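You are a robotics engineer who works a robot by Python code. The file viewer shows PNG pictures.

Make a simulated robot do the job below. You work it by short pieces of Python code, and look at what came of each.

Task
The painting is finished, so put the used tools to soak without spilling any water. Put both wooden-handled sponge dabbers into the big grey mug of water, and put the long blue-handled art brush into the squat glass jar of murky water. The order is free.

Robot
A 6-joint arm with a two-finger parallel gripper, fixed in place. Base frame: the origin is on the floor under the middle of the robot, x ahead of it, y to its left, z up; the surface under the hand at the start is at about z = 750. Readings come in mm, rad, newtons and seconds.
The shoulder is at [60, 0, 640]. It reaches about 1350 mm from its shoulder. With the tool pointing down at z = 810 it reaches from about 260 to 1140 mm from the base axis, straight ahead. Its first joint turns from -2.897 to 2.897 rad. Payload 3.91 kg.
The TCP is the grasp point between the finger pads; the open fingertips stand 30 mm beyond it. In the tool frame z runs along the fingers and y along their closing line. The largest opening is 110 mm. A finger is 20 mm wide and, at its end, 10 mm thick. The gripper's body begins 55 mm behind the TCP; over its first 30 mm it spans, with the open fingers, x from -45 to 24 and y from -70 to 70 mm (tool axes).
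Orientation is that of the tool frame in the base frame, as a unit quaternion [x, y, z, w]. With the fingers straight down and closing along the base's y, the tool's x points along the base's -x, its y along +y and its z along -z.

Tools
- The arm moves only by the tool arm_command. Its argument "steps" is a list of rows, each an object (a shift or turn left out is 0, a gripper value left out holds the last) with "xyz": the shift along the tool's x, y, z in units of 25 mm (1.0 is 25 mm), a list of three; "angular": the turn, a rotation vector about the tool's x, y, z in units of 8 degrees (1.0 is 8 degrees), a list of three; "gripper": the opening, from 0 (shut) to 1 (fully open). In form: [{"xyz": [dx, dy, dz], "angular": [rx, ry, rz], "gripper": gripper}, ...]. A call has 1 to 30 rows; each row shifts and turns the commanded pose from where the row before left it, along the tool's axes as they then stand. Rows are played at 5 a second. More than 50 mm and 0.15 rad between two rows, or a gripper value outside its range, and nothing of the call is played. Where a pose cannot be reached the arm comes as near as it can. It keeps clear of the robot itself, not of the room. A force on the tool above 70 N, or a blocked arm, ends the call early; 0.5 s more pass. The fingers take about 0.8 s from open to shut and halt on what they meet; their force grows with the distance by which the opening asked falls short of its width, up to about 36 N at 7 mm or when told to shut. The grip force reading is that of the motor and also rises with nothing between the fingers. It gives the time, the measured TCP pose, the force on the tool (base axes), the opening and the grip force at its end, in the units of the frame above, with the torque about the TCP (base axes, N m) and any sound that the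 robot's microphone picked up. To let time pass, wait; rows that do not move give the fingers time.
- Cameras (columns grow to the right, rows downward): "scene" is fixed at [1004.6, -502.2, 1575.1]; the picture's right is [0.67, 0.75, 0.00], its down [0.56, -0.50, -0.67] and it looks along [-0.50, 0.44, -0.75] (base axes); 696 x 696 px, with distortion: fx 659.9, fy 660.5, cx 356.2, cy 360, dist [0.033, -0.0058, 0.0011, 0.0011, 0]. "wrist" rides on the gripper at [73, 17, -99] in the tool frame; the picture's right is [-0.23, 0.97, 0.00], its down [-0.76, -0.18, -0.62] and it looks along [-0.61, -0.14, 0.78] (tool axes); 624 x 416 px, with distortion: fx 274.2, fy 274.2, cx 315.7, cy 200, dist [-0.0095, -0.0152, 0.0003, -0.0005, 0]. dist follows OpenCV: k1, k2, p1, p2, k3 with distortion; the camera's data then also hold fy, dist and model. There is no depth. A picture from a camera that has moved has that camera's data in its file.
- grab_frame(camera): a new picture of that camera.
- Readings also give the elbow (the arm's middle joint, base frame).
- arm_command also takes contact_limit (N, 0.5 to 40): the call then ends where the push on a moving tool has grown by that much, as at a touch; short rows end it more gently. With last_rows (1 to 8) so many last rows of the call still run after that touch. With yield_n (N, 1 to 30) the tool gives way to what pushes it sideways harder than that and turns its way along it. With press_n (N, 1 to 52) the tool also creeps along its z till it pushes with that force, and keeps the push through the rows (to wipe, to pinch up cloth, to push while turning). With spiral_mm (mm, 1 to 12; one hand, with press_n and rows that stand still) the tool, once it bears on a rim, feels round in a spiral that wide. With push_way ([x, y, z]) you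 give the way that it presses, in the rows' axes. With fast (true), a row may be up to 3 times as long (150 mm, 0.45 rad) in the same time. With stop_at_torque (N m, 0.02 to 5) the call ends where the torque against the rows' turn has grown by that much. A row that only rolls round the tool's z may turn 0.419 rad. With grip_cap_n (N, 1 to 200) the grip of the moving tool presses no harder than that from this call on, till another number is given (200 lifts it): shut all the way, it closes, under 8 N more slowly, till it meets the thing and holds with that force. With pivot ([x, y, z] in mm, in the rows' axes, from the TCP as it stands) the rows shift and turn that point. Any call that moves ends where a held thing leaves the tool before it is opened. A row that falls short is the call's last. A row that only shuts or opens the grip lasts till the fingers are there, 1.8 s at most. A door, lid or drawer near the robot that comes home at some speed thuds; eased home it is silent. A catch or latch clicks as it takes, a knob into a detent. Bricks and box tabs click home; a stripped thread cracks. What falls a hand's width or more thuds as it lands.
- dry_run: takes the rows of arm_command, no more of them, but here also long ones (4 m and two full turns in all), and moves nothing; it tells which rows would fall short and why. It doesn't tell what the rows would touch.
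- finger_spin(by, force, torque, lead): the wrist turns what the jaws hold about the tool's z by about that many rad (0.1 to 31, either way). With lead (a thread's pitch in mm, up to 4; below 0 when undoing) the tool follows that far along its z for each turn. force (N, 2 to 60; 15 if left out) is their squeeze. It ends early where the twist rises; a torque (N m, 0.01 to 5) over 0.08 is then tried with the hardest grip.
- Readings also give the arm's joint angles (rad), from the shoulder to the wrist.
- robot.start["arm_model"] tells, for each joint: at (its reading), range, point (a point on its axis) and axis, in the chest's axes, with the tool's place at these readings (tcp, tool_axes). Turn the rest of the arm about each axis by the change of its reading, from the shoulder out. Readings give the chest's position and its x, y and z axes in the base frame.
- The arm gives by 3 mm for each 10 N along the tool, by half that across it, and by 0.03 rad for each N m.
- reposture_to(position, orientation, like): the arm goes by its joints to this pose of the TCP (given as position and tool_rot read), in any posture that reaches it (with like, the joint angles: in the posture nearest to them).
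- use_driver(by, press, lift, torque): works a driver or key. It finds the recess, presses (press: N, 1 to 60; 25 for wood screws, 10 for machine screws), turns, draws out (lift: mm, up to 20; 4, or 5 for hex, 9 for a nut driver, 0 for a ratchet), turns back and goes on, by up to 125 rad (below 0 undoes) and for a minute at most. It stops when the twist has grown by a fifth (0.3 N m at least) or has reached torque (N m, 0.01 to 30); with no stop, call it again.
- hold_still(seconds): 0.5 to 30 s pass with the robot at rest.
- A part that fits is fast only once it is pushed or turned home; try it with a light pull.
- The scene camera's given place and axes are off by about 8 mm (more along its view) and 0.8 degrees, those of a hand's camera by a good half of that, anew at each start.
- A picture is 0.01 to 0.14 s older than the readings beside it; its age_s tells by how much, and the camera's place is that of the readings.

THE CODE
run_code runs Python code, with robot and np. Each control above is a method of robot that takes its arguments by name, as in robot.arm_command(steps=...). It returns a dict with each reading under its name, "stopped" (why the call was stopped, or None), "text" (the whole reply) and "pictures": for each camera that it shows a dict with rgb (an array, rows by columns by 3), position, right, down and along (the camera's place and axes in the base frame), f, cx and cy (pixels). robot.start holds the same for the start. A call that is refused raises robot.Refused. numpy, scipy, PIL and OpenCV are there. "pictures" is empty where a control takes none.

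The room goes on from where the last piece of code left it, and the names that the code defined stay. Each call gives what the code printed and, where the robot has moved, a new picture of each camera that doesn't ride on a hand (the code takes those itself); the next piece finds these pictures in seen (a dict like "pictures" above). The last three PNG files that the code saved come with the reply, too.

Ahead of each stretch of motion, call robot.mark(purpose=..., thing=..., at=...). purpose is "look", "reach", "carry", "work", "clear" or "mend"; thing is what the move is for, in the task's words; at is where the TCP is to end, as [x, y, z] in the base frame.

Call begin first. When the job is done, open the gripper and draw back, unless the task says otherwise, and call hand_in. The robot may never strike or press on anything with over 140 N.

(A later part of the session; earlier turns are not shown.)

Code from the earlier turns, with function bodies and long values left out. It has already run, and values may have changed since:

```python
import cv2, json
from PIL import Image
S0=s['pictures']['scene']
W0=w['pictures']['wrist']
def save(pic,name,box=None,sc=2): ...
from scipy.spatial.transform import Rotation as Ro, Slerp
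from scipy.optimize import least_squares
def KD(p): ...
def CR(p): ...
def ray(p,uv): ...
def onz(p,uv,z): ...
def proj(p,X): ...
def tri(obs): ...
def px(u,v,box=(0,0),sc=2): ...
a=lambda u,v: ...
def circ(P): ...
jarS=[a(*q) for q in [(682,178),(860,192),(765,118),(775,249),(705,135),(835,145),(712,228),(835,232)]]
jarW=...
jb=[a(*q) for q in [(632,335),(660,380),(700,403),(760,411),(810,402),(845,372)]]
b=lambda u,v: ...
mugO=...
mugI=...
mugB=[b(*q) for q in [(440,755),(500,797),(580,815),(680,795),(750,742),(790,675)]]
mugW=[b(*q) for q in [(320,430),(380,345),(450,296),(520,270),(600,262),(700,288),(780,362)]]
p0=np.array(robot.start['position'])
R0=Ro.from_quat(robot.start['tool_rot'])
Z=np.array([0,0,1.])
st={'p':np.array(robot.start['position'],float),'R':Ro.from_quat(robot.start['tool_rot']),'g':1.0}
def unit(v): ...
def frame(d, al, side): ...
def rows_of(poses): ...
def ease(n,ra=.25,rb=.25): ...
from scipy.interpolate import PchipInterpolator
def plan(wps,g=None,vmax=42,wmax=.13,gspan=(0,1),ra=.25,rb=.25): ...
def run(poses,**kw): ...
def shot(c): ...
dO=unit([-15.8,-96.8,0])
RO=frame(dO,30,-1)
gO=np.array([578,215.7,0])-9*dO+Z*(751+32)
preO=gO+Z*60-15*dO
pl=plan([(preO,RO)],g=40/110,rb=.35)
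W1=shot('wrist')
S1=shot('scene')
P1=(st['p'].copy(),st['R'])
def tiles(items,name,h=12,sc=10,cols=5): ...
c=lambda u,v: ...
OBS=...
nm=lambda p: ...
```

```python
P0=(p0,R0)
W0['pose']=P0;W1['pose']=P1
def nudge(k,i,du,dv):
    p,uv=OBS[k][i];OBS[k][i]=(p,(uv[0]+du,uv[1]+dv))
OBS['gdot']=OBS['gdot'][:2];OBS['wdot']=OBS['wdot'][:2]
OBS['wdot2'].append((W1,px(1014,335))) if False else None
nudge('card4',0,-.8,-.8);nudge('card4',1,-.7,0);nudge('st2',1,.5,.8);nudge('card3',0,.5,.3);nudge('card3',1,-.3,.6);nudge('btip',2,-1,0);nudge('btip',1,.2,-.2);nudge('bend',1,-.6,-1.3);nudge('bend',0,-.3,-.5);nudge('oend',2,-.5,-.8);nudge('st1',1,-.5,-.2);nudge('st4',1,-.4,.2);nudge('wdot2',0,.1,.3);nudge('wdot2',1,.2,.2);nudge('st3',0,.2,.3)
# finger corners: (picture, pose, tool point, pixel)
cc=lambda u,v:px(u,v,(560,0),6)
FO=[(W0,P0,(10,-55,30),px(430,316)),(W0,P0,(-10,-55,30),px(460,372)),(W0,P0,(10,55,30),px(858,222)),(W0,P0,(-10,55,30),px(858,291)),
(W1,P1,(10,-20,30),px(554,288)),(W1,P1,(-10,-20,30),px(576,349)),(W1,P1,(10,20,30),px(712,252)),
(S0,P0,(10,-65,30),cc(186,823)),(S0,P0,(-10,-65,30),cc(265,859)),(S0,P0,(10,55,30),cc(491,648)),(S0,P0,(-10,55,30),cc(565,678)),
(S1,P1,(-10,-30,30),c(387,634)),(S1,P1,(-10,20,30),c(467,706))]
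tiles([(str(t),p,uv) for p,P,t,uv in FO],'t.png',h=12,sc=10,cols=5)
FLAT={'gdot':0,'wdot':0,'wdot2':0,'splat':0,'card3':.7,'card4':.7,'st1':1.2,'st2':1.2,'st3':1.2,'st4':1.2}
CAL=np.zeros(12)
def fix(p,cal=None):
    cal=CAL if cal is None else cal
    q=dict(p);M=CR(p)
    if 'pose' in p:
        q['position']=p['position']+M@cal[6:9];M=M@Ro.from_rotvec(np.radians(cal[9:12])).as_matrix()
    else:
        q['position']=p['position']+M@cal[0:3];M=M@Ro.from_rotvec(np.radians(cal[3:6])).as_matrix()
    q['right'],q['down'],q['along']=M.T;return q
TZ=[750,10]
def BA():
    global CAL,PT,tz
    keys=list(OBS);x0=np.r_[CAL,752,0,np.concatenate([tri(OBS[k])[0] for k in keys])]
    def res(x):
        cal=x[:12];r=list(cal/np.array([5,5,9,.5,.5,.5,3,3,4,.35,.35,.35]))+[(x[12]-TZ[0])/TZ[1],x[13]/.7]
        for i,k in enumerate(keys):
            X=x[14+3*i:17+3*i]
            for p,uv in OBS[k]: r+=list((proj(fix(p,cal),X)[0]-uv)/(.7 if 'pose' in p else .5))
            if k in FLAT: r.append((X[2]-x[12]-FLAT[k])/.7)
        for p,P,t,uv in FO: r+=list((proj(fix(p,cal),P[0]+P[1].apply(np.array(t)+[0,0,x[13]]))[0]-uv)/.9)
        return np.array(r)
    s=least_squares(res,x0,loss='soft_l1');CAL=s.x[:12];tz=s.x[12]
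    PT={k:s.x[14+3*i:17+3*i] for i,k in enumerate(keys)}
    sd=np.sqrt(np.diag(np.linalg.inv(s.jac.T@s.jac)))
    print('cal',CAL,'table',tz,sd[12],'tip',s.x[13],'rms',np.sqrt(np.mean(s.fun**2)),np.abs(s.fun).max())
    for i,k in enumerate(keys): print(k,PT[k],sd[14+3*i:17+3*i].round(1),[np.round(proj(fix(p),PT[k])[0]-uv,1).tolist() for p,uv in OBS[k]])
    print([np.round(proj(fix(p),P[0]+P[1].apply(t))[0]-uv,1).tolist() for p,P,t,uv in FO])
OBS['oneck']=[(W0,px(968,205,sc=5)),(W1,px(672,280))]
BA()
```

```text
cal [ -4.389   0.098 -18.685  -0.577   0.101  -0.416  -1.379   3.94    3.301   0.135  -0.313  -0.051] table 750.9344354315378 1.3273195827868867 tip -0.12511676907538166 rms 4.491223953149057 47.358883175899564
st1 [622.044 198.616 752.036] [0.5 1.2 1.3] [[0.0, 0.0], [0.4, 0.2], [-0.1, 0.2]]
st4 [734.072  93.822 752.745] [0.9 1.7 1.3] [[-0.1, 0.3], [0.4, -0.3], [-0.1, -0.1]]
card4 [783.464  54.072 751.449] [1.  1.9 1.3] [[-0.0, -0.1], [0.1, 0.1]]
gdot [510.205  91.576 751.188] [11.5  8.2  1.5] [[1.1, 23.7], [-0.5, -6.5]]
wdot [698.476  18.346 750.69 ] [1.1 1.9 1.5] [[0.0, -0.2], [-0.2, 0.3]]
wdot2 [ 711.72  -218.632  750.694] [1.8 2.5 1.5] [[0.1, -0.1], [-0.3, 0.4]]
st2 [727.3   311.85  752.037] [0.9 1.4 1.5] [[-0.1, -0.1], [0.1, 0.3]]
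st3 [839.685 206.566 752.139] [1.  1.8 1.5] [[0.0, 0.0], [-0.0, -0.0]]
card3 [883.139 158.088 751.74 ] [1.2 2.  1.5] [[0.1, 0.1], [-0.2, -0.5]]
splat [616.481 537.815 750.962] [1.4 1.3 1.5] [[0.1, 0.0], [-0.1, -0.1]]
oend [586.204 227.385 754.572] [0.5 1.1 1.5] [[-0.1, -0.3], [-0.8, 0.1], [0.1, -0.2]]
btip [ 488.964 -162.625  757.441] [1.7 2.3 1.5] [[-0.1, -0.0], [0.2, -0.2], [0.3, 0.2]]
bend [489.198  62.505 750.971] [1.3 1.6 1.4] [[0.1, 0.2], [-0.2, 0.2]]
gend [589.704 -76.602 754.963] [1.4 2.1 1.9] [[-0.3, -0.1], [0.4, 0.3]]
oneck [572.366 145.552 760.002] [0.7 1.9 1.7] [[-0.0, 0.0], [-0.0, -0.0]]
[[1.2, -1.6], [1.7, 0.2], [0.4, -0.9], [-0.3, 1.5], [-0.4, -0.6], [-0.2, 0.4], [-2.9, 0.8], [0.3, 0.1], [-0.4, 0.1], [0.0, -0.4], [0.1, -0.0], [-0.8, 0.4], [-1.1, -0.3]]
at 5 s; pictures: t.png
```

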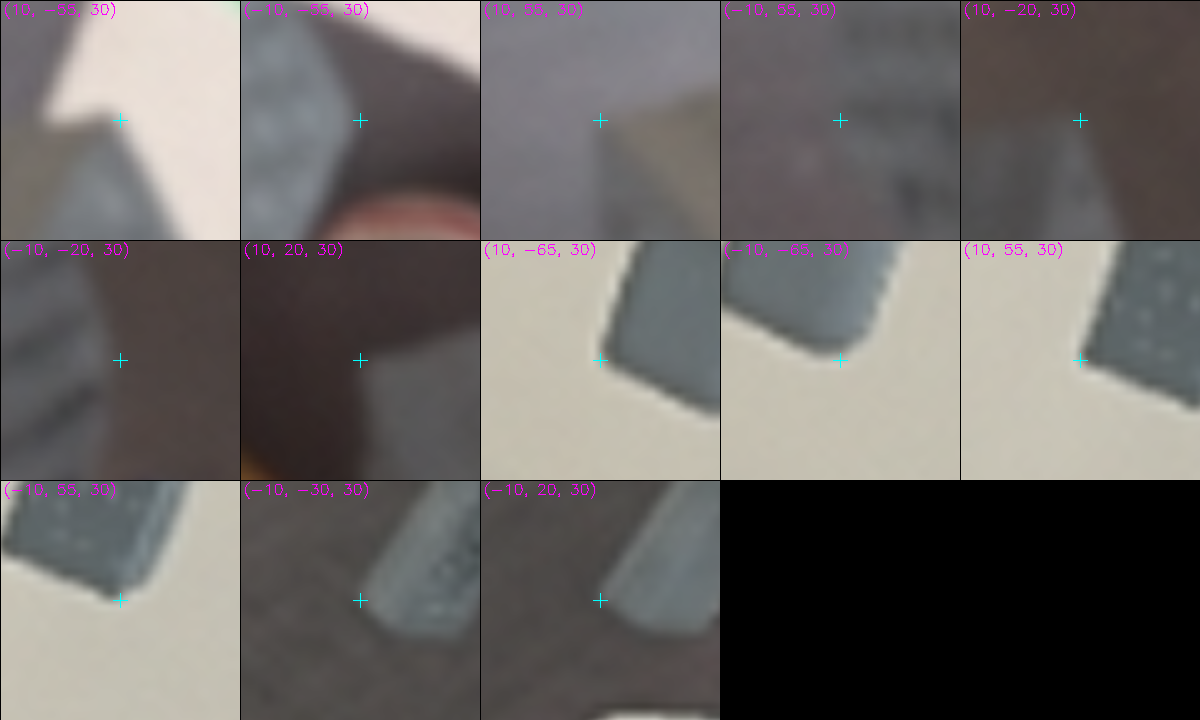

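```python
del OBS['gdot'];TZ=[750,2];BA()
dO=unit((PT['oneck']-PT['oend'])*[1,1,0]);RO=frame(dO,30,-1)
gO=PT['oend']*[1,1,0]+(20-9)*dO+Z*(tz+31+.7)
print(dO,gO)
robot.mark(purpose='reach',thing='orange-headed sponge dabber',at=gO.round(1).tolist())
pl=plan([(gO+Z*20-2*dO,RO),(gO,RO)],g=26/110,vmax=9,gspan=(0,.5),ra=.15,rb=.6)
r=run(pl,contact_limit=4)
def wshot():
    w=shot('wrist');w['pose']=(st['p'].copy(),st['R']);return w
W2=wshot();save(W2,'w2.png',(200,60,460,260),5)
```

```text
cal [ -4.007   0.587 -20.422  -0.564   0.038  -0.387  -1.267   3.837   3.518   0.131  -0.346  -0.076] table 750.3910818186213 1.10667615398872 tip -0.04601385031490395 rms 0.6375549118004299 3.228747806567122
st1 [621.974 198.185 751.568] [0.5 1.1 1.1] [[0.1, 0.1], [0.3, 0.1], [-0.1, 0.1]]
st4 [734.103  93.306 752.277] [0.9 1.6 1.2] [[-0.0, 0.3], [0.3, -0.4], [-0.1, -0.1]]
card4 [783.524  53.518 750.946] [1.  1.8 1.2] [[-0.0, -0.1], [0.1, 0.1]]
wdot [698.434  17.79  750.176] [1.1 1.7 1.3] [[0.1, -0.1], [-0.3, 0.2]]
wdot2 [ 711.707 -219.521  750.185] [1.7 2.3 1.3] [[0.1, -0.1], [-0.3, 0.2]]
st2 [727.277 311.56  751.519] [0.9 1.4 1.3] [[-0.0, -0.1], [0.0, 0.2]]
st3 [839.815 206.18  751.605] [1.  1.7 1.3] [[0.0, 0.0], [-0.1, -0.1]]
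card3 [883.332 157.655 751.196] [1.1 1.9 1.3] [[0.1, 0.1], [-0.2, -0.6]]
splat [616.392 537.577 750.471] [1.4 1.3 1.3] [[0.2, 0.1], [-0.1, -0.3]]
oend [586.093 226.997 754.155] [0.5 1.  1.3] [[0.0, -0.2], [-0.9, 0.0], [0.1, -0.2]]
btip [ 488.649 -163.461  757.098] [1.7 2.  1.4] [[0.0, 0.1], [0.1, -0.4], [0.3, 0.2]]
bend [488.809  61.912 750.628] [1.2 1.5 1.3] [[0.1, 0.2], [-0.2, 0.2]]
gend [589.581 -77.31  754.639] [1.4 1.9 1.7] [[-0.2, -0.1], [0.3, 0.2]]
oneck [572.308 145.321 759.796] [0.7 1.8 1.6] [[0.0, -0.1], [0.0, 0.0]]
[[1.0, -1.6], [1.6, 0.3], [0.6, -0.9], [-0.1, 1.6], [-0.5, -0.6], [-0.2, 0.5], [-2.9, 0.9], [0.2, 0.1], [-0.4, 0.1], [-0.0, -0.4], [0.1, -0.0], [-0.5, 0.2], [-0.8, -0.5]]
[-0.166 -0.986  0.   ] [584.262 216.151 782.091]
time: 8.9
position: [585.1, 216.0, 781.9]
tool_rot: [0.74, 0.621, -0.198, 0.166]
force: [0.0, 0.0, -0.6]
moment: [0.0, 0.0, 0.02]
width: 25.0
finger_force: 0.1
joint angles: [-0.529, 0.159, 0.0, 1.979, -0.4, 1.375, 2.429]
elbow: [177.4, 69.6, 1218.9]
joints allow a turn about the tool's z of: [0.524, -5.411]
chest position: [62.7, -0.0, 639.3]
chest axes: [[1.0, 0.0, -0.0033], [0.0, 1.0, -0.0013], [0.0033, 0.0013, 1.0]]
err [ 0.838 -0.151 -0.191] [0.221 0.052 0.355]
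at 9 s; pictures: scene, w2.png
```

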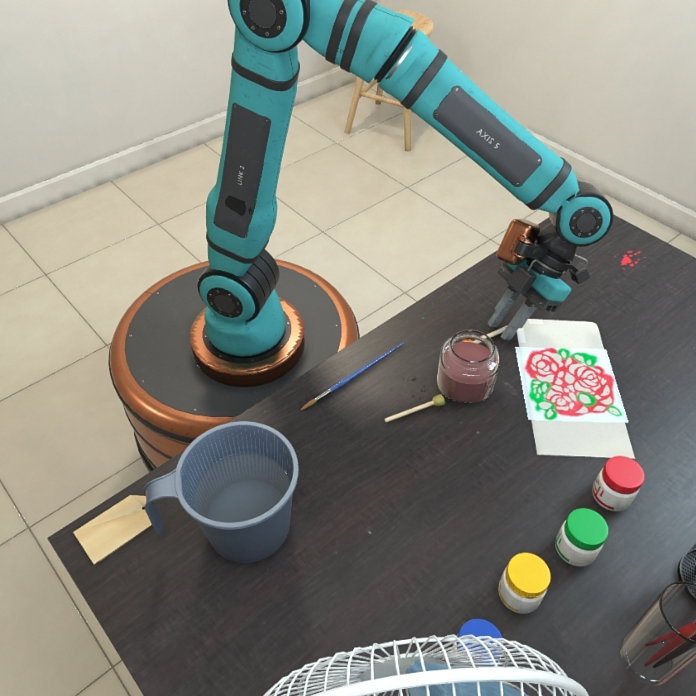

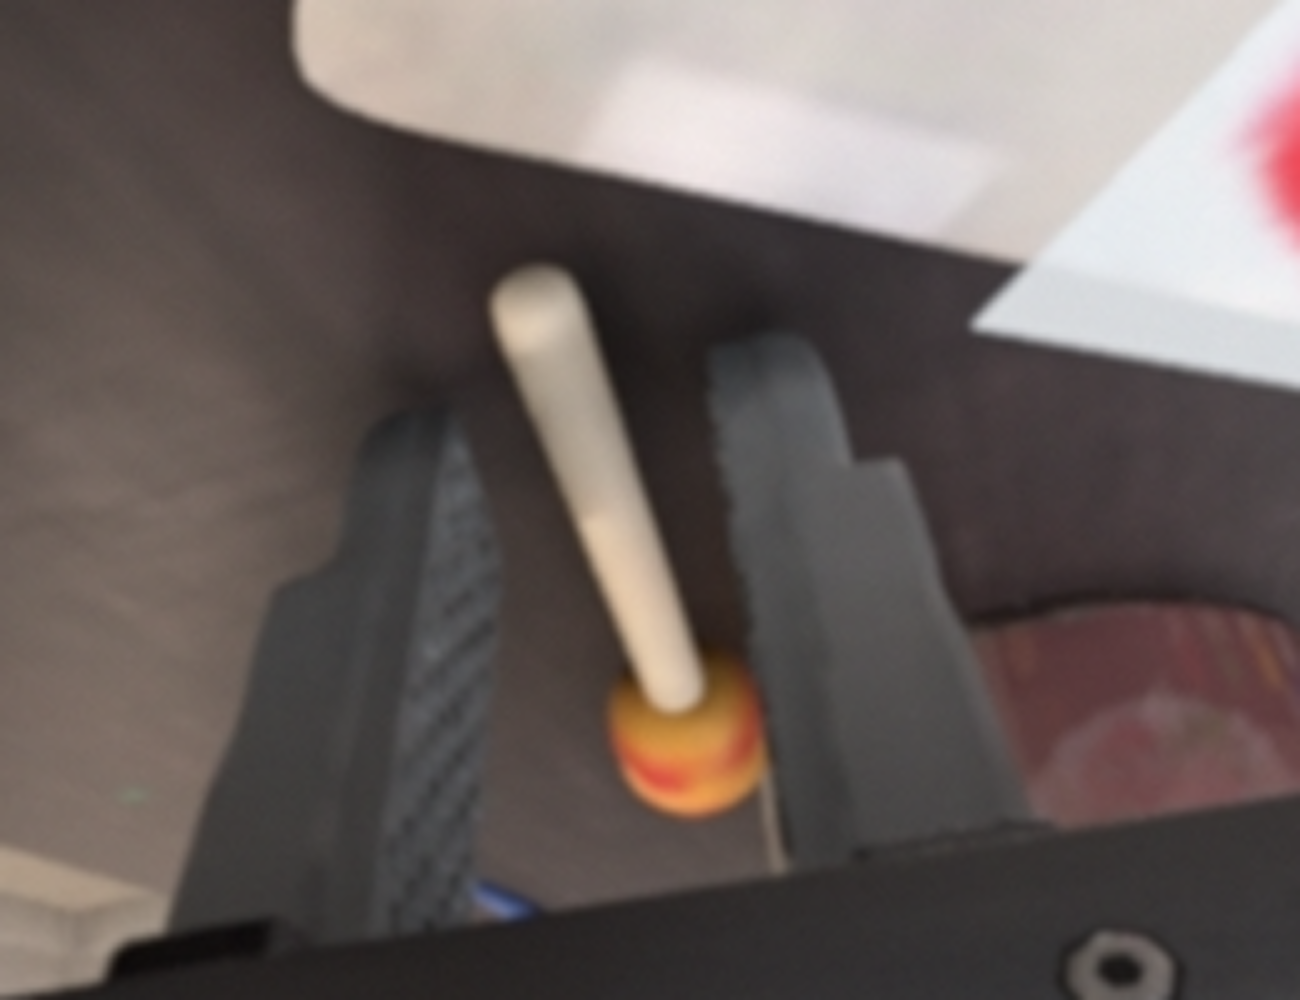

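```python
e=lambda u,v:px(u,v,(200,60),5)
OBS['st1'].append((W2,e(968,326)));OBS['oend'].append((W2,e(537,298)));OBS['oneck'].append((W2,e(673,683)))
BA()
def geo():
    F=fix(S0);G=fix(W0)
    for z in (830,835,840,845): print(z,circ([onz(F,q,z) for q in jarS]),circ([onz(G,q,z) for q in jarW]))
    print('jar base',circ([onz(F,q,753) for q in jb]))
    print('mug base',circ([onz(F,q,751) for q in mugB]))
    for z in (880,890): print(z,circ([onz(F,q,z) for q in mugO]),circ([onz(F,q,z) for q in mugI]))
    for z in (830,840): print('mw',z,circ([onz(F,q,z) for q in mugW]))
geo()
def intool(X,P=None):
    P=P or (st['p'],st['R']);return P[1].inv().apply(X-P[0])
print(intool(PT['oend']),intool(PT['oneck']), st['p']+st['R'].apply([10,0,30]))
print('head face',onz(fix(W0),px(875,172,sc=5),762),onz(fix(W0),px(905,258,sc=5),762))
```

```text
cal [ -4.486   0.284 -19.334  -0.562   0.083  -0.373  -1.267   3.735   3.465   0.095  -0.355  -0.038] table 750.7741921940358 0.9855323911303093 tip -0.050298321959328145 rms 0.6408195887534909 3.238318890586748
st1 [621.865 198.359 752.008] [0.4 1.1 0.9] [[0.0, 0.0], [0.3, 0.0], [-0.2, 0.4], [0.2, -0.3]]
st4 [733.952  93.495 752.602] [0.8 1.6 1.1] [[-0.1, 0.3], [0.3, -0.4], [-0.1, -0.1]]
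card4 [783.311  53.698 751.298] [0.9 1.8 1.1] [[-0.1, -0.1], [0.1, 0.1]]
wdot [698.327  18.018 750.56 ] [1.1 1.7 1.2] [[0.1, -0.1], [-0.3, 0.2]]
wdot2 [ 711.445 -219.084  750.57 ] [1.7 2.2 1.2] [[0.1, -0.1], [-0.3, 0.2]]
st2 [727.32  311.556 751.908] [0.9 1.4 1.2] [[-0.0, -0.1], [0.0, 0.2]]
st3 [839.687 206.177 752.002] [1.  1.7 1.2] [[0.0, 0.0], [-0.1, -0.1]]
card3 [883.118 157.67  751.589] [1.1 1.9 1.2] [[0.1, 0.1], [-0.2, -0.6]]
splat [616.668 537.494 750.859] [1.4 1.3 1.2] [[0.2, 0.1], [-0.1, -0.3]]
oend [586.496 227.03  754.689] [0.5 1.  1. ] [[0.1, -0.2], [-0.9, 0.3], [0.7, 0.1], [-0.6, -0.2]]
btip [ 488.639 -162.913  757.417] [1.7 1.8 1.3] [[0.0, 0.0], [0.0, -0.4], [0.3, 0.2]]
bend [488.907  62.287 750.898] [1.2 1.4 1.2] [[0.1, 0.2], [-0.2, 0.2]]
gend [589.512 -76.914 754.964] [1.4 1.7 1.7] [[-0.2, -0.1], [0.3, 0.2]]
oneck [572.182 145.209 759.456] [0.6 1.5 1.1] [[-0.1, -0.2], [-0.1, -0.3], [0.2, 0.2]]
[[1.1, -1.5], [1.6, 0.4], [0.5, -0.9], [-0.2, 1.6], [-0.5, -0.5], [-0.2, 0.5], [-2.9, 0.9], [0.2, 0.1], [-0.4, 0.1], [-0.0, -0.4], [0.1, -0.1], [-0.7, 0.4], [-1.0, -0.4]]
830 [612.635  84.686  34.333   0.32 ] [619.642  72.635  33.89    0.569]
835 [615.26   80.742  34.107   0.318] [618.805  75.98   33.477   0.562]
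840 [617.886  76.799  33.881   0.316] [617.968  79.326  33.064   0.555]
845 [620.512  72.855  33.655   0.314] [617.132  82.671  32.652   0.548]
jar base [617.116  78.107  46.233   0.492]
mug base [ 595.306 -335.517   54.351    0.307]
880 [ 589.05  -333.001   76.538    0.876] [ 588.129 -332.981   69.639    0.49 ]
890 [ 595.004 -335.556   75.459    0.864] [ 594.096 -335.537   68.657    0.483]
mw 830 [ 591.373 -336.363   64.571    0.178]
mw 840 [ 596.904 -338.706   63.72     0.176]
[23.206 -0.534 18.034] [-51.147  -0.427  55.37 ] [583.997 209.786 750.913]
head face [557.322 122.898 762.   ] [581.052 119.693 762.   ]
at 9 s; pictures: none, as the robot has not moved
```

```python
MUG=np.array([595,-335.5,0]);JAR=np.array([617.7,78,0])
r=run([(st['p'],st['R'],0.0)],grip_cap_n=20)
assert 3<r['width']<11
robot.mark(purpose='carry',thing='orange-headed sponge dabber',at=[588,-331,882])
pl=plan([(gO+Z*55-6*dO+[-4,0,0],RO),([577,190,930],frame(dO,24,-1)),([580,-30,1010],frame(dO,-3,-1)),([587,-265,1025],frame(dO,-27,-1)),([588,-329,1000],frame(dO,-30,-1))],vmax=42,ra=.3,rb=.25)
hO=np.array([-72.5,0,66])
for q,Q,_ in pl: print(q.round(),(q+Q.apply(hO)).round())
d=robot.dry_run(steps=rows_of(pl))['text'];print(d)
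if 'every row' in d:
    r=run(pl)
    W3=wshot();S3=shot('scene');save(W3,'w3.png');save(S3,'s3.png',(100,280,400,580),4)
```

```text
time: 10.4
position: [584.8, 216.1, 782.0]
tool_rot: [0.739, 0.621, -0.201, 0.167]
force: [0.1, 0.0, 1.6]
mean force: [0.03, -0.01, 0.05]
moment: [0.0, 0.03, 0.01]
width: 6.7
finger_force: 30.0
joint angles: [-0.531, 0.161, 0.0, 1.979, -0.4, 1.379, 2.428]
elbow: [180.9, 71.1, 1218.6]
joints allow a turn about the tool's z of: [0.524, -5.411]
chest position: [62.6, -0.0, 639.3]
chest axes: [[1.0, 0.0, -0.0032], [0.0, 1.0, -0.0013], [0.0032, 0.0013, 1.0]]
err [-0.3  0.1  0.1] [ 0.11  -0.348 -0.106]
[585. 217. 785.] [568. 122. 765.]
[584. 219. 794.] [568. 124. 773.]
[583. 221. 809.] [567. 126. 788.]
[582. 222. 830.] [566. 128. 809.]
[580. 220. 857.] [564. 126. 835.]
[578. 211. 889.] [563. 118. 865.]
[577. 194. 925.] [562. 102. 895.]
[577. 163. 952.] [562.  74. 915.]
[578. 126. 971.] [563.  40. 926.]
[578.  86. 985.] [564.   4. 934.]
[579.  46. 997.] [566. -32. 938.]
[ 579.    5. 1005.] [567. -68. 940.]
[ 580.  -37. 1011.] [ 569. -104.  940.]
[ 581.  -78. 1015.] [ 571. -139.  939.]
[ 583. -120. 1019.] [ 573. -174.  938.]
[ 584. -162. 1022.] [ 576. -210.  936.]
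[ 585. -204. 1024.] [ 578. -245.  935.]
[ 587. -243. 1025.] [ 580. -280.  934.]
[ 587. -276. 1024.] [ 582. -309.  932.]
[ 588. -300. 1015.] [ 582. -331.  922.]
[ 588. -316. 1007.] [ 583. -346.  914.]
[ 588. -326. 1002.] [ 583. -355.  908.]
[ 588. -329. 1000.] [ 583. -358.  907.]
every row is in reach
time: 16.8
position: [589.1, -332.1, 997.1]
tool_rot: [0.737, 0.624, 0.199, -0.167]
force: [-0.5, 0.9, -0.7]
moment: [-0.01, -0.03, 0.0]
width: 6.7
finger_force: 30.7
joint angles: [0.703, 0.124, 0.0, 1.613, 0.45, 1.679, 1.018]
elbow: [149.8, -76.1, 1221.8]
joints allow a turn about the tool's z of: [1.92, -4.014]
chest position: [61.8, -1.1, 639.6]
chest axes: [[1.0, 0.0, -0.003], [0.0, 1.0, 0.0017], [0.003, -0.0017, 1.0]]
err [ 1.1 -3.1 -2.9] [-0.082  0.114 -0.109]
at 17 s; pictures: scene, w3.png, s3.png
```

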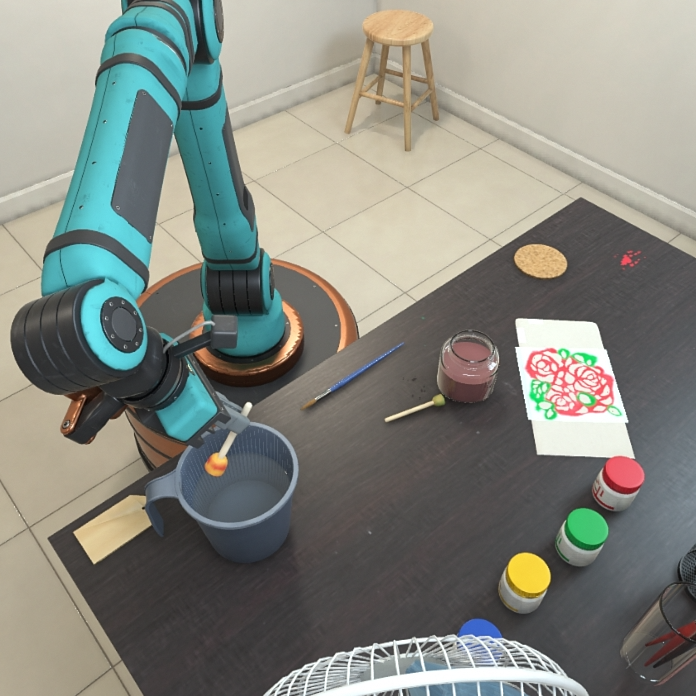

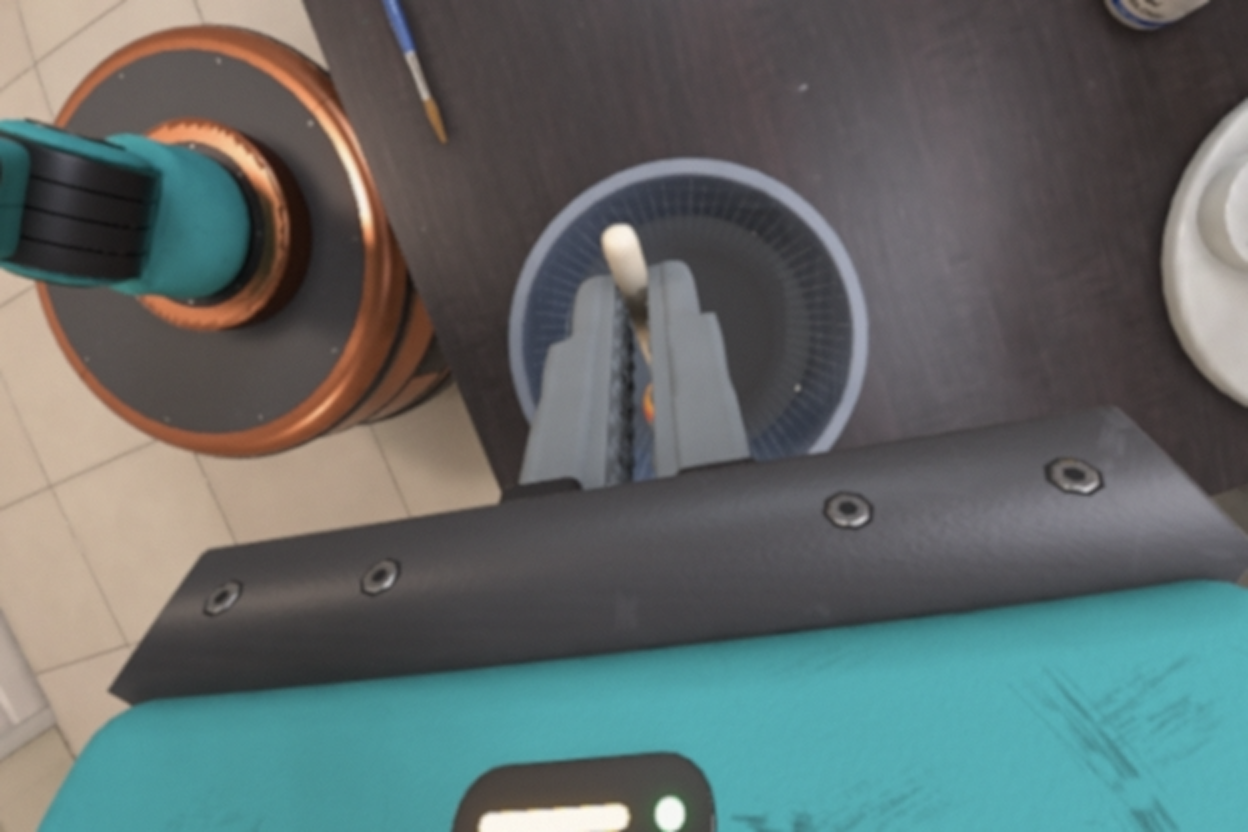

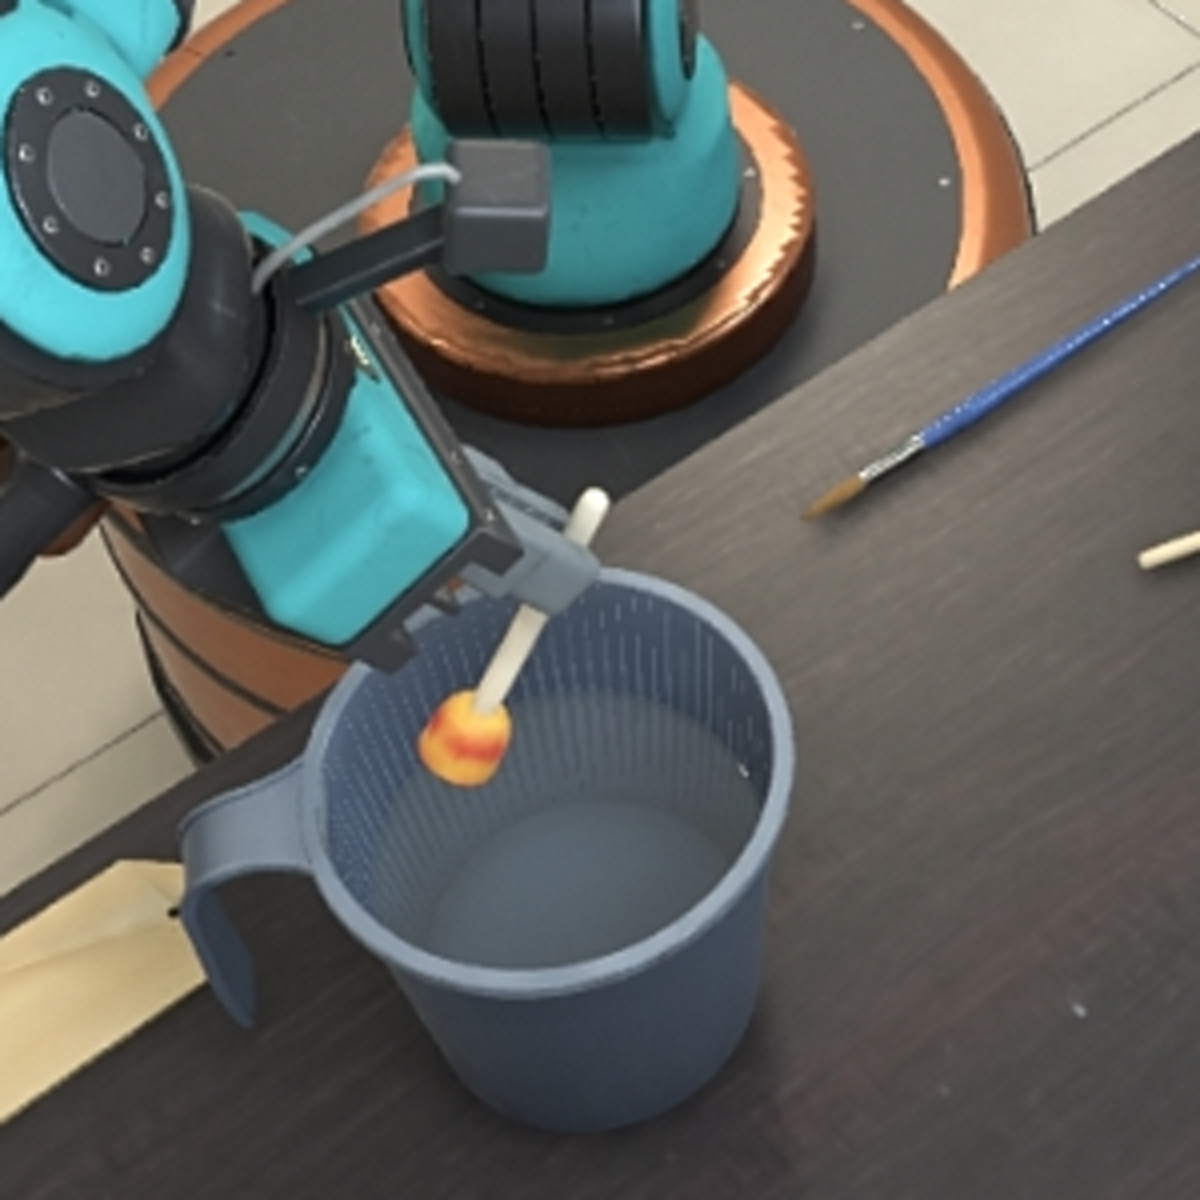

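```python
OBS['wdot2'].append((W3,px(802,88)));OBS['btip'].append((W3,px(445,143)))
OBS['ferr']=[(S0,a(203,360)),(W0,px(150,155,sc=5)),(W3,px(409,53))]
BA()
mo3=[px(*q) for q in [(690,157),(600,180),(535,245),(509,330),(525,415),(780,181),(845,246),(868,325),(858,398),(832,448)]]
for z in (880,885,890,895): print(z,circ([onz(fix(S0),q,z) for q in mugO]),circ([onz(fix(W3),q,z) for q in mo3]))
f=lambda u,v:px(u,v,(100,280),4)
print(proj(fix(S3),st['p']+st['R'].apply([[23.2,0,18],[-51,0,55.4],[-72.5,0,66]])),f(596,497),f(485,703))
# copper box corner: seen in S0 and S1 -> tool frame
def tool_cam(p,P):
    q=dict(fix(p));q['position']=intool(q['position'],P)
    for k in ('right','down','along'): q[k]=P[1].inv().apply(q[k])
    return q
P3=(st['p'].copy(),st['R'])
im=cv2.resize(S3['rgb'],None,fx=3,fy=3,interpolation=cv2.INTER_CUBIC);im1=cv2.resize(S1['rgb'],None,fx=3,fy=3,interpolation=cv2.INTER_CUBIC)
for I,S,P in((im,S3,P3),(im1,S1,P1)):
  for x in (-90,):
    q=proj(fix(S),P[0]+P[1].apply([[x,-30,-100],[x,30,-100],[x,30,-160],[x,-30,-160]]))*3+1
    cv2.polylines(I,[q.astype(np.int32)],True,(255,255,0),1)
Image.fromarray(np.hstack([im[800:1500,0:800],im1[350:1050,1288:2088]])).save('t.png')
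```

```text
cal [ -3.28    0.389 -17.934  -0.557   0.068  -0.456  -1.586   3.859   3.308   0.124  -0.23   -0.102] table 750.946014699906 0.6884941845109157 tip -0.10798453195963692 rms 0.6347566821929047 3.148163342199647
st1 [621.906 198.837 752.256] [0.4 0.7 0.7] [[-0.1, 0.0], [0.3, -0.0], [-0.3, 0.4], [0.2, -0.3]]
st4 [734.123  94.339 752.817] [0.7 1.1 0.8] [[-0.0, 0.3], [0.3, -0.5], [-0.1, -0.1]]
card4 [783.485  54.715 751.492] [0.8 1.1 0.8] [[-0.0, -0.0], [0.1, 0.1]]
wdot [698.643  18.895 750.754] [0.9 1.1 0.9] [[0.1, -0.1], [-0.3, 0.2]]
wdot2 [ 711.756 -217.771  750.561] [0.9 0.9 1. ] [[0.0, -0.2], [-0.5, -0.0], [0.4, -0.1]]
st2 [727.15  312.237 752.101] [0.9 1.2 0.9] [[-0.0, -0.0], [0.0, 0.1]]
st3 [839.534 207.14  752.192] [0.9 1.3 0.9] [[0.1, 0.0], [-0.1, -0.2]]
card3 [882.964 158.763 751.764] [0.9 1.4 0.9] [[0.1, 0.1], [-0.2, -0.7]]
splat [616.166 538.01  751.013] [1.1 1.2 1. ] [[0.1, 0.1], [-0.1, -0.2]]
oend [586.553 227.448 755.042] [0.4 0.7 0.8] [[0.0, -0.2], [-0.9, 0.3], [0.7, 0.1], [-0.5, -0.2]]
btip [ 490.038 -162.177  757.759] [0.9 0.8 1.1] [[0.2, 0.2], [0.2, -0.1], [0.5, 0.2], [-0.7, 0.3]]
bend [489.529  62.728 751.221] [0.9 1.  1. ] [[0.1, 0.2], [-0.2, 0.2]]
gend [590.18  -76.132 755.245] [1.  1.1 1.5] [[-0.2, -0.1], [0.3, 0.2]]
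oneck [572.408 145.57  759.662] [0.5 1.4 1. ] [[-0.1, -0.2], [-0.1, -0.3], [0.2, 0.2]]
ferr [ 490.639 -102.315  758.316] [0.8 0.8 1.2] [[-0.0, 0.0], [0.1, 0.1], [-0.1, -0.0]]
[[1.2, -1.6], [1.6, 0.2], [0.5, -0.7], [-0.3, 1.7], [-0.4, -0.6], [-0.2, 0.4], [-2.9, 0.9], [0.2, 0.1], [-0.4, 0.1], [0.1, -0.4], [0.2, -0.0], [-0.9, 0.5], [-1.2, -0.2]]
880 [ 590.008 -331.916   76.406    0.871] [ 595.323 -334.202   76.983    0.245]
885 [ 592.984 -333.193   75.867    0.865] [ 595.553 -333.99    75.356    0.24 ]
890 [ 595.96  -334.47    75.328    0.859] [ 595.783 -333.778   73.729    0.235]
895 [ 598.936 -335.747   74.788    0.853] [ 596.013 -333.566   72.101    0.229]
[[247.419 405.37 ]
 [219.438 457.38 ]
 [211.669 471.544]] (248.625, 403.875) (220.875, 455.375)
at 17 s; pictures: t.png
```

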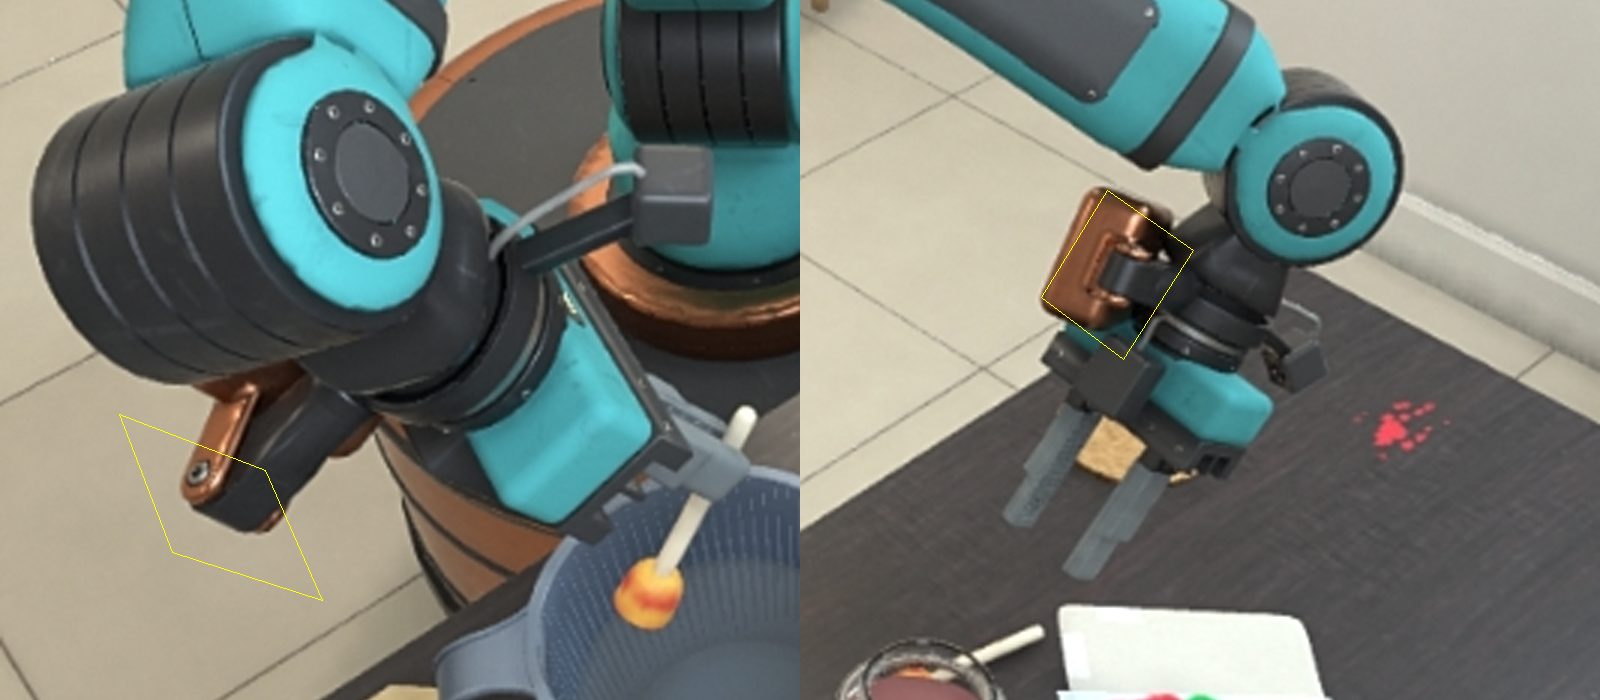

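```python
MUG=np.array([595.3,-334,0])
pl=plan([([588,-329,880],frame(dO,-30,-1))],vmax=16,ra=.25,rb=.5)
r=run(pl)
W4=wshot();S4=shot('scene');save(S4,'s4.png',(100,330,350,580),4)
assert r['stopped'] is None and np.linalg.norm(r['force'])<4
robot.mark(purpose='clear',thing='orange-headed sponge dabber',at=[588,-329,965])
r=run([(st['p'],st['R'],26/110)])
W5=wshot();save(W4,'w4.png');save(W5,'w5.png')
```

```text
time: 19.6
position: [588.7, -327.8, 879.9]
tool_rot: [0.737, 0.624, 0.199, -0.167]
force: [0.4, -0.1, 0.7]
moment: [0.02, 0.0, 0.03]
width: 6.7
finger_force: 30.2
joint angles: [0.698, 0.155, 0.0, 1.791, 0.45, 1.489, 0.93]
elbow: [162.5, -90.1, 1217.3]
joints allow a turn about the tool's z of: [1.92, -3.84]
chest position: [61.9, -1.1, 639.6]
chest axes: [[1.0, 0.0, -0.0031], [0.0, 1.0, 0.0018], [0.0031, -0.0018, 1.0]]
err [ 0.7  1.2 -0.1] [-0.082  0.114 -0.109]
time: 20.4
position: [588.4, -327.7, 879.8]
tool_rot: [0.736, 0.625, 0.199, -0.17]
force: [-0.5, -0.2, 0.2]
mean force: [-0.05, -0.16, -0.14]
moment: [-0.03, 0.0, -0.01]
width: 26.6
finger_force: 0.1
joint angles: [0.7, 0.155, 0.0, 1.792, 0.45, 1.489, 0.93]
elbow: [162.5, -90.1, 1217.3]
joints allow a turn about the tool's z of: [1.92, -3.84]
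chest position: [61.9, -1.1, 639.6]
chest axes: [[1.0, 0.0, -0.0031], [0.0, 1.0, 0.0018], [0.0031, -0.0018, 1.0]]
err [-0.3  0.1 -0.1] [ 0.295  0.218 -0.088]
at 21 s; pictures: scene, s4.png, w4.png, w5.png
```

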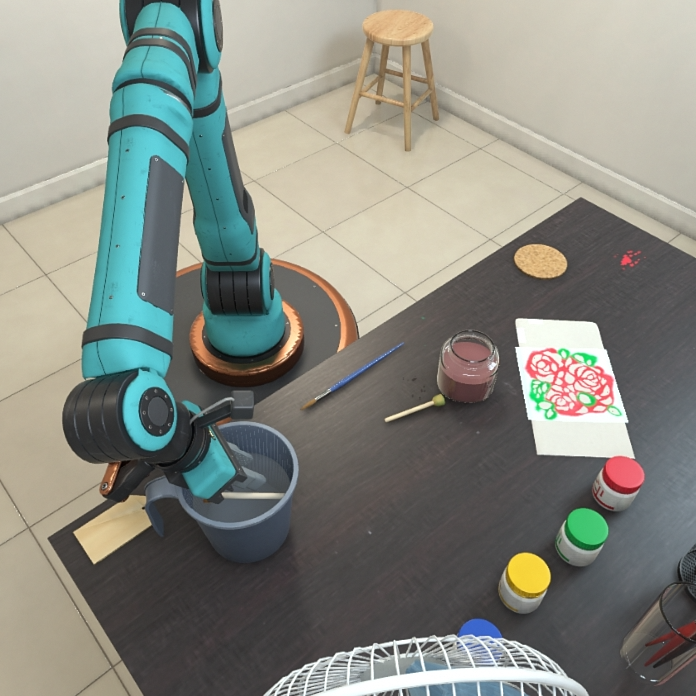

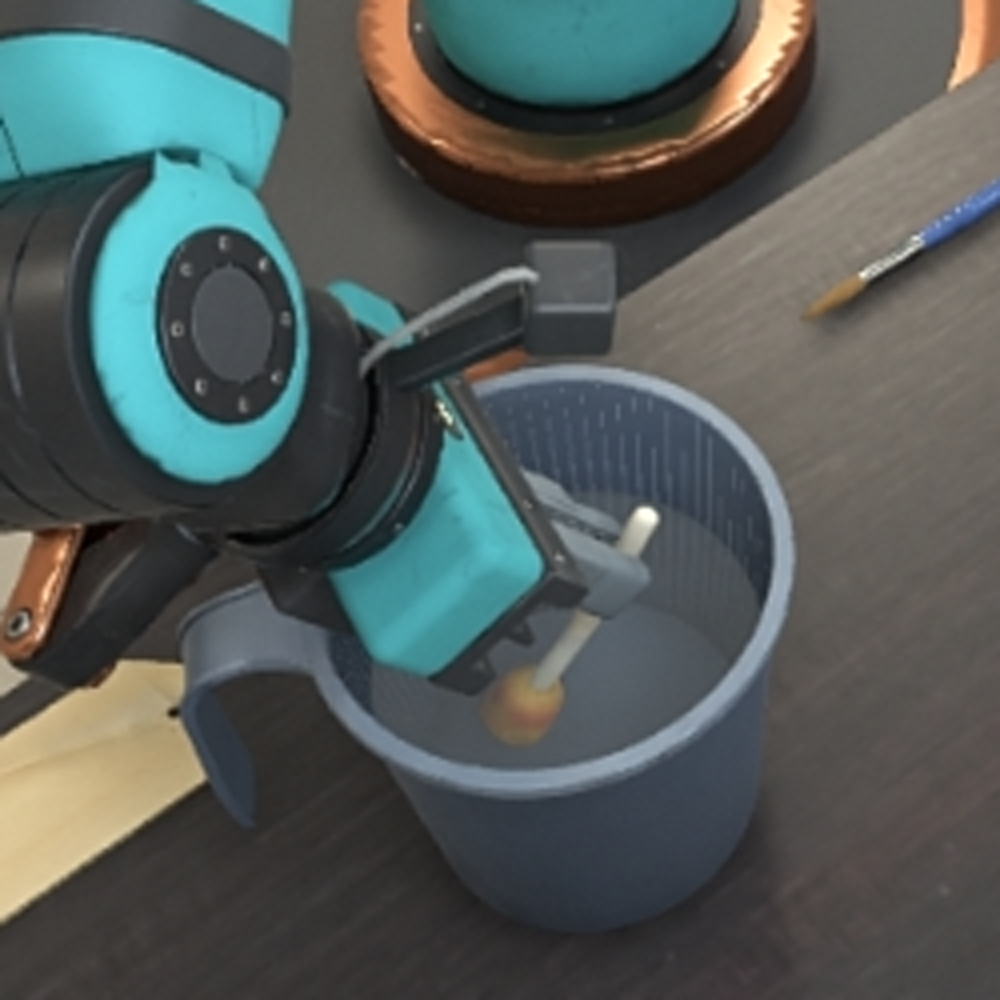

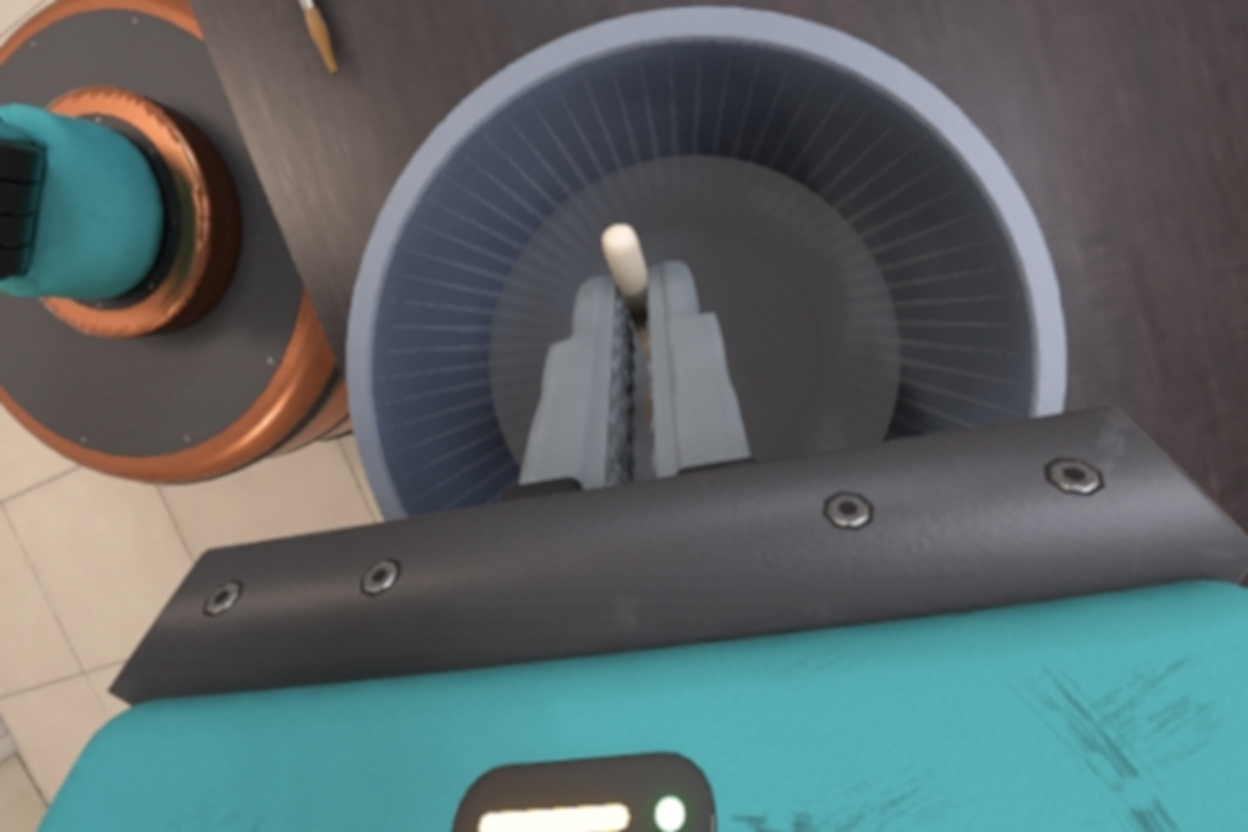

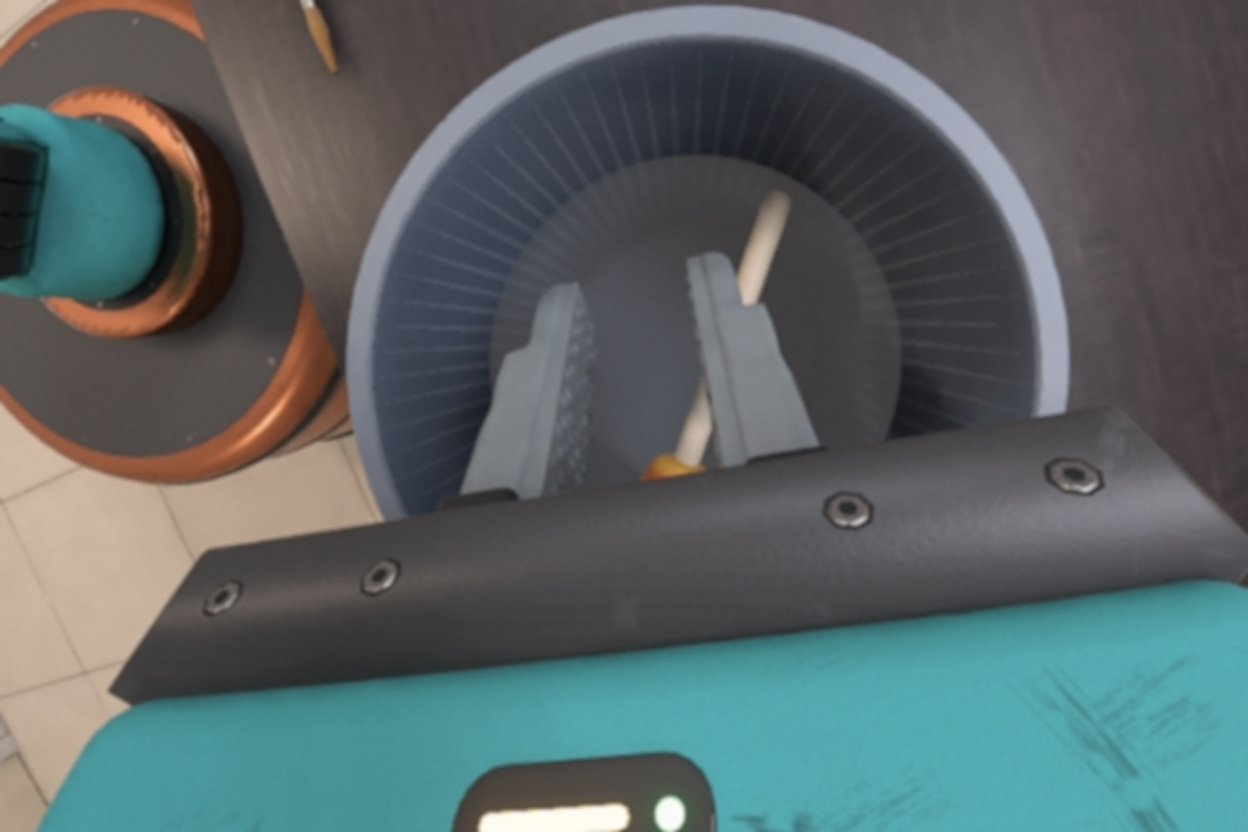

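```python
gn=onz(fix(S0),a(612,410),758.5);print('green neck',gn)
dG=unit((gn-PT['gend'])*[1,1,0]);RG=frame(dG,30,1)
gG=PT['gend']*[1,1,0]+11*dG+Z*782
preG=gG+Z*55-6*dG;print(dG,gG)
r=run(plan([([588,-322,952],st['R'])],vmax=28))
robot.mark(purpose='reach',thing='green-headed sponge dabber',at=gG.round(1).tolist())
Rm=Slerp([0,1],Ro.concatenate([st['R'],RG]))
pl=plan([([589,-255,955],Rm(.3)),([590.5,-125,912],Rm(.85)),(preG,RG)],vmax=38,rb=.4)
r=run(pl)
W6=wshot();S6=shot('scene');save(W6,'w6.png');save(S6,'s6.png',(150,250,500,580),3.5)
```

```text
green neck [616.429   3.361 758.5  ]
[0.314 0.95  0.   ] [593.629 -65.687 782.   ]
time: 24.9
position: [587.3, -321.9, 952.7]
tool_rot: [0.737, 0.624, 0.198, -0.169]
force: [0.0, 1.0, 0.0]
moment: [0.05, 0.0, -0.01]
width: 26.6
finger_force: 0.0
joint angles: [0.693, 0.12, 0.0, 1.7, 0.45, 1.6, 0.991]
elbow: [151.1, -75.7, 1223.3]
joints allow a turn about the tool's z of: [1.92, -4.014]
chest position: [61.8, -1.0, 639.6]
chest axes: [[1.0, 0.0, -0.003], [0.0, 1.0, 0.0016], [0.003, -0.0016, 1.0]]
err [-0.7  0.1  0.7] [-0.055 -0.159  0.153]
time: 28.0
position: [592.7, -69.1, 836.6]
tool_rot: [0.781, 0.568, 0.21, -0.151]
force: [-0.4, -1.0, -1.2]
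moment: [0.0, 0.04, -0.01]
width: 26.6
finger_force: 0.0
joint angles: [0.325, -0.044, 0.0, 2.105, 0.581, 1.15, 1.299]
elbow: [78.3, -6.8, 1236.5]
joints allow a turn about the tool's z of: [1.571, -4.189]
chest position: [61.7, 0.2, 638.3]
chest axes: [[1.0, 0.0, -0.0026], [0.0, 1.0, 0.0005], [0.0026, -0.0005, 1.0]]
err [ 0.952  2.284 -0.4  ] [ 0.009 -0.012 -0.325]
at 30 s; pictures: scene, w6.png, s6.png
```

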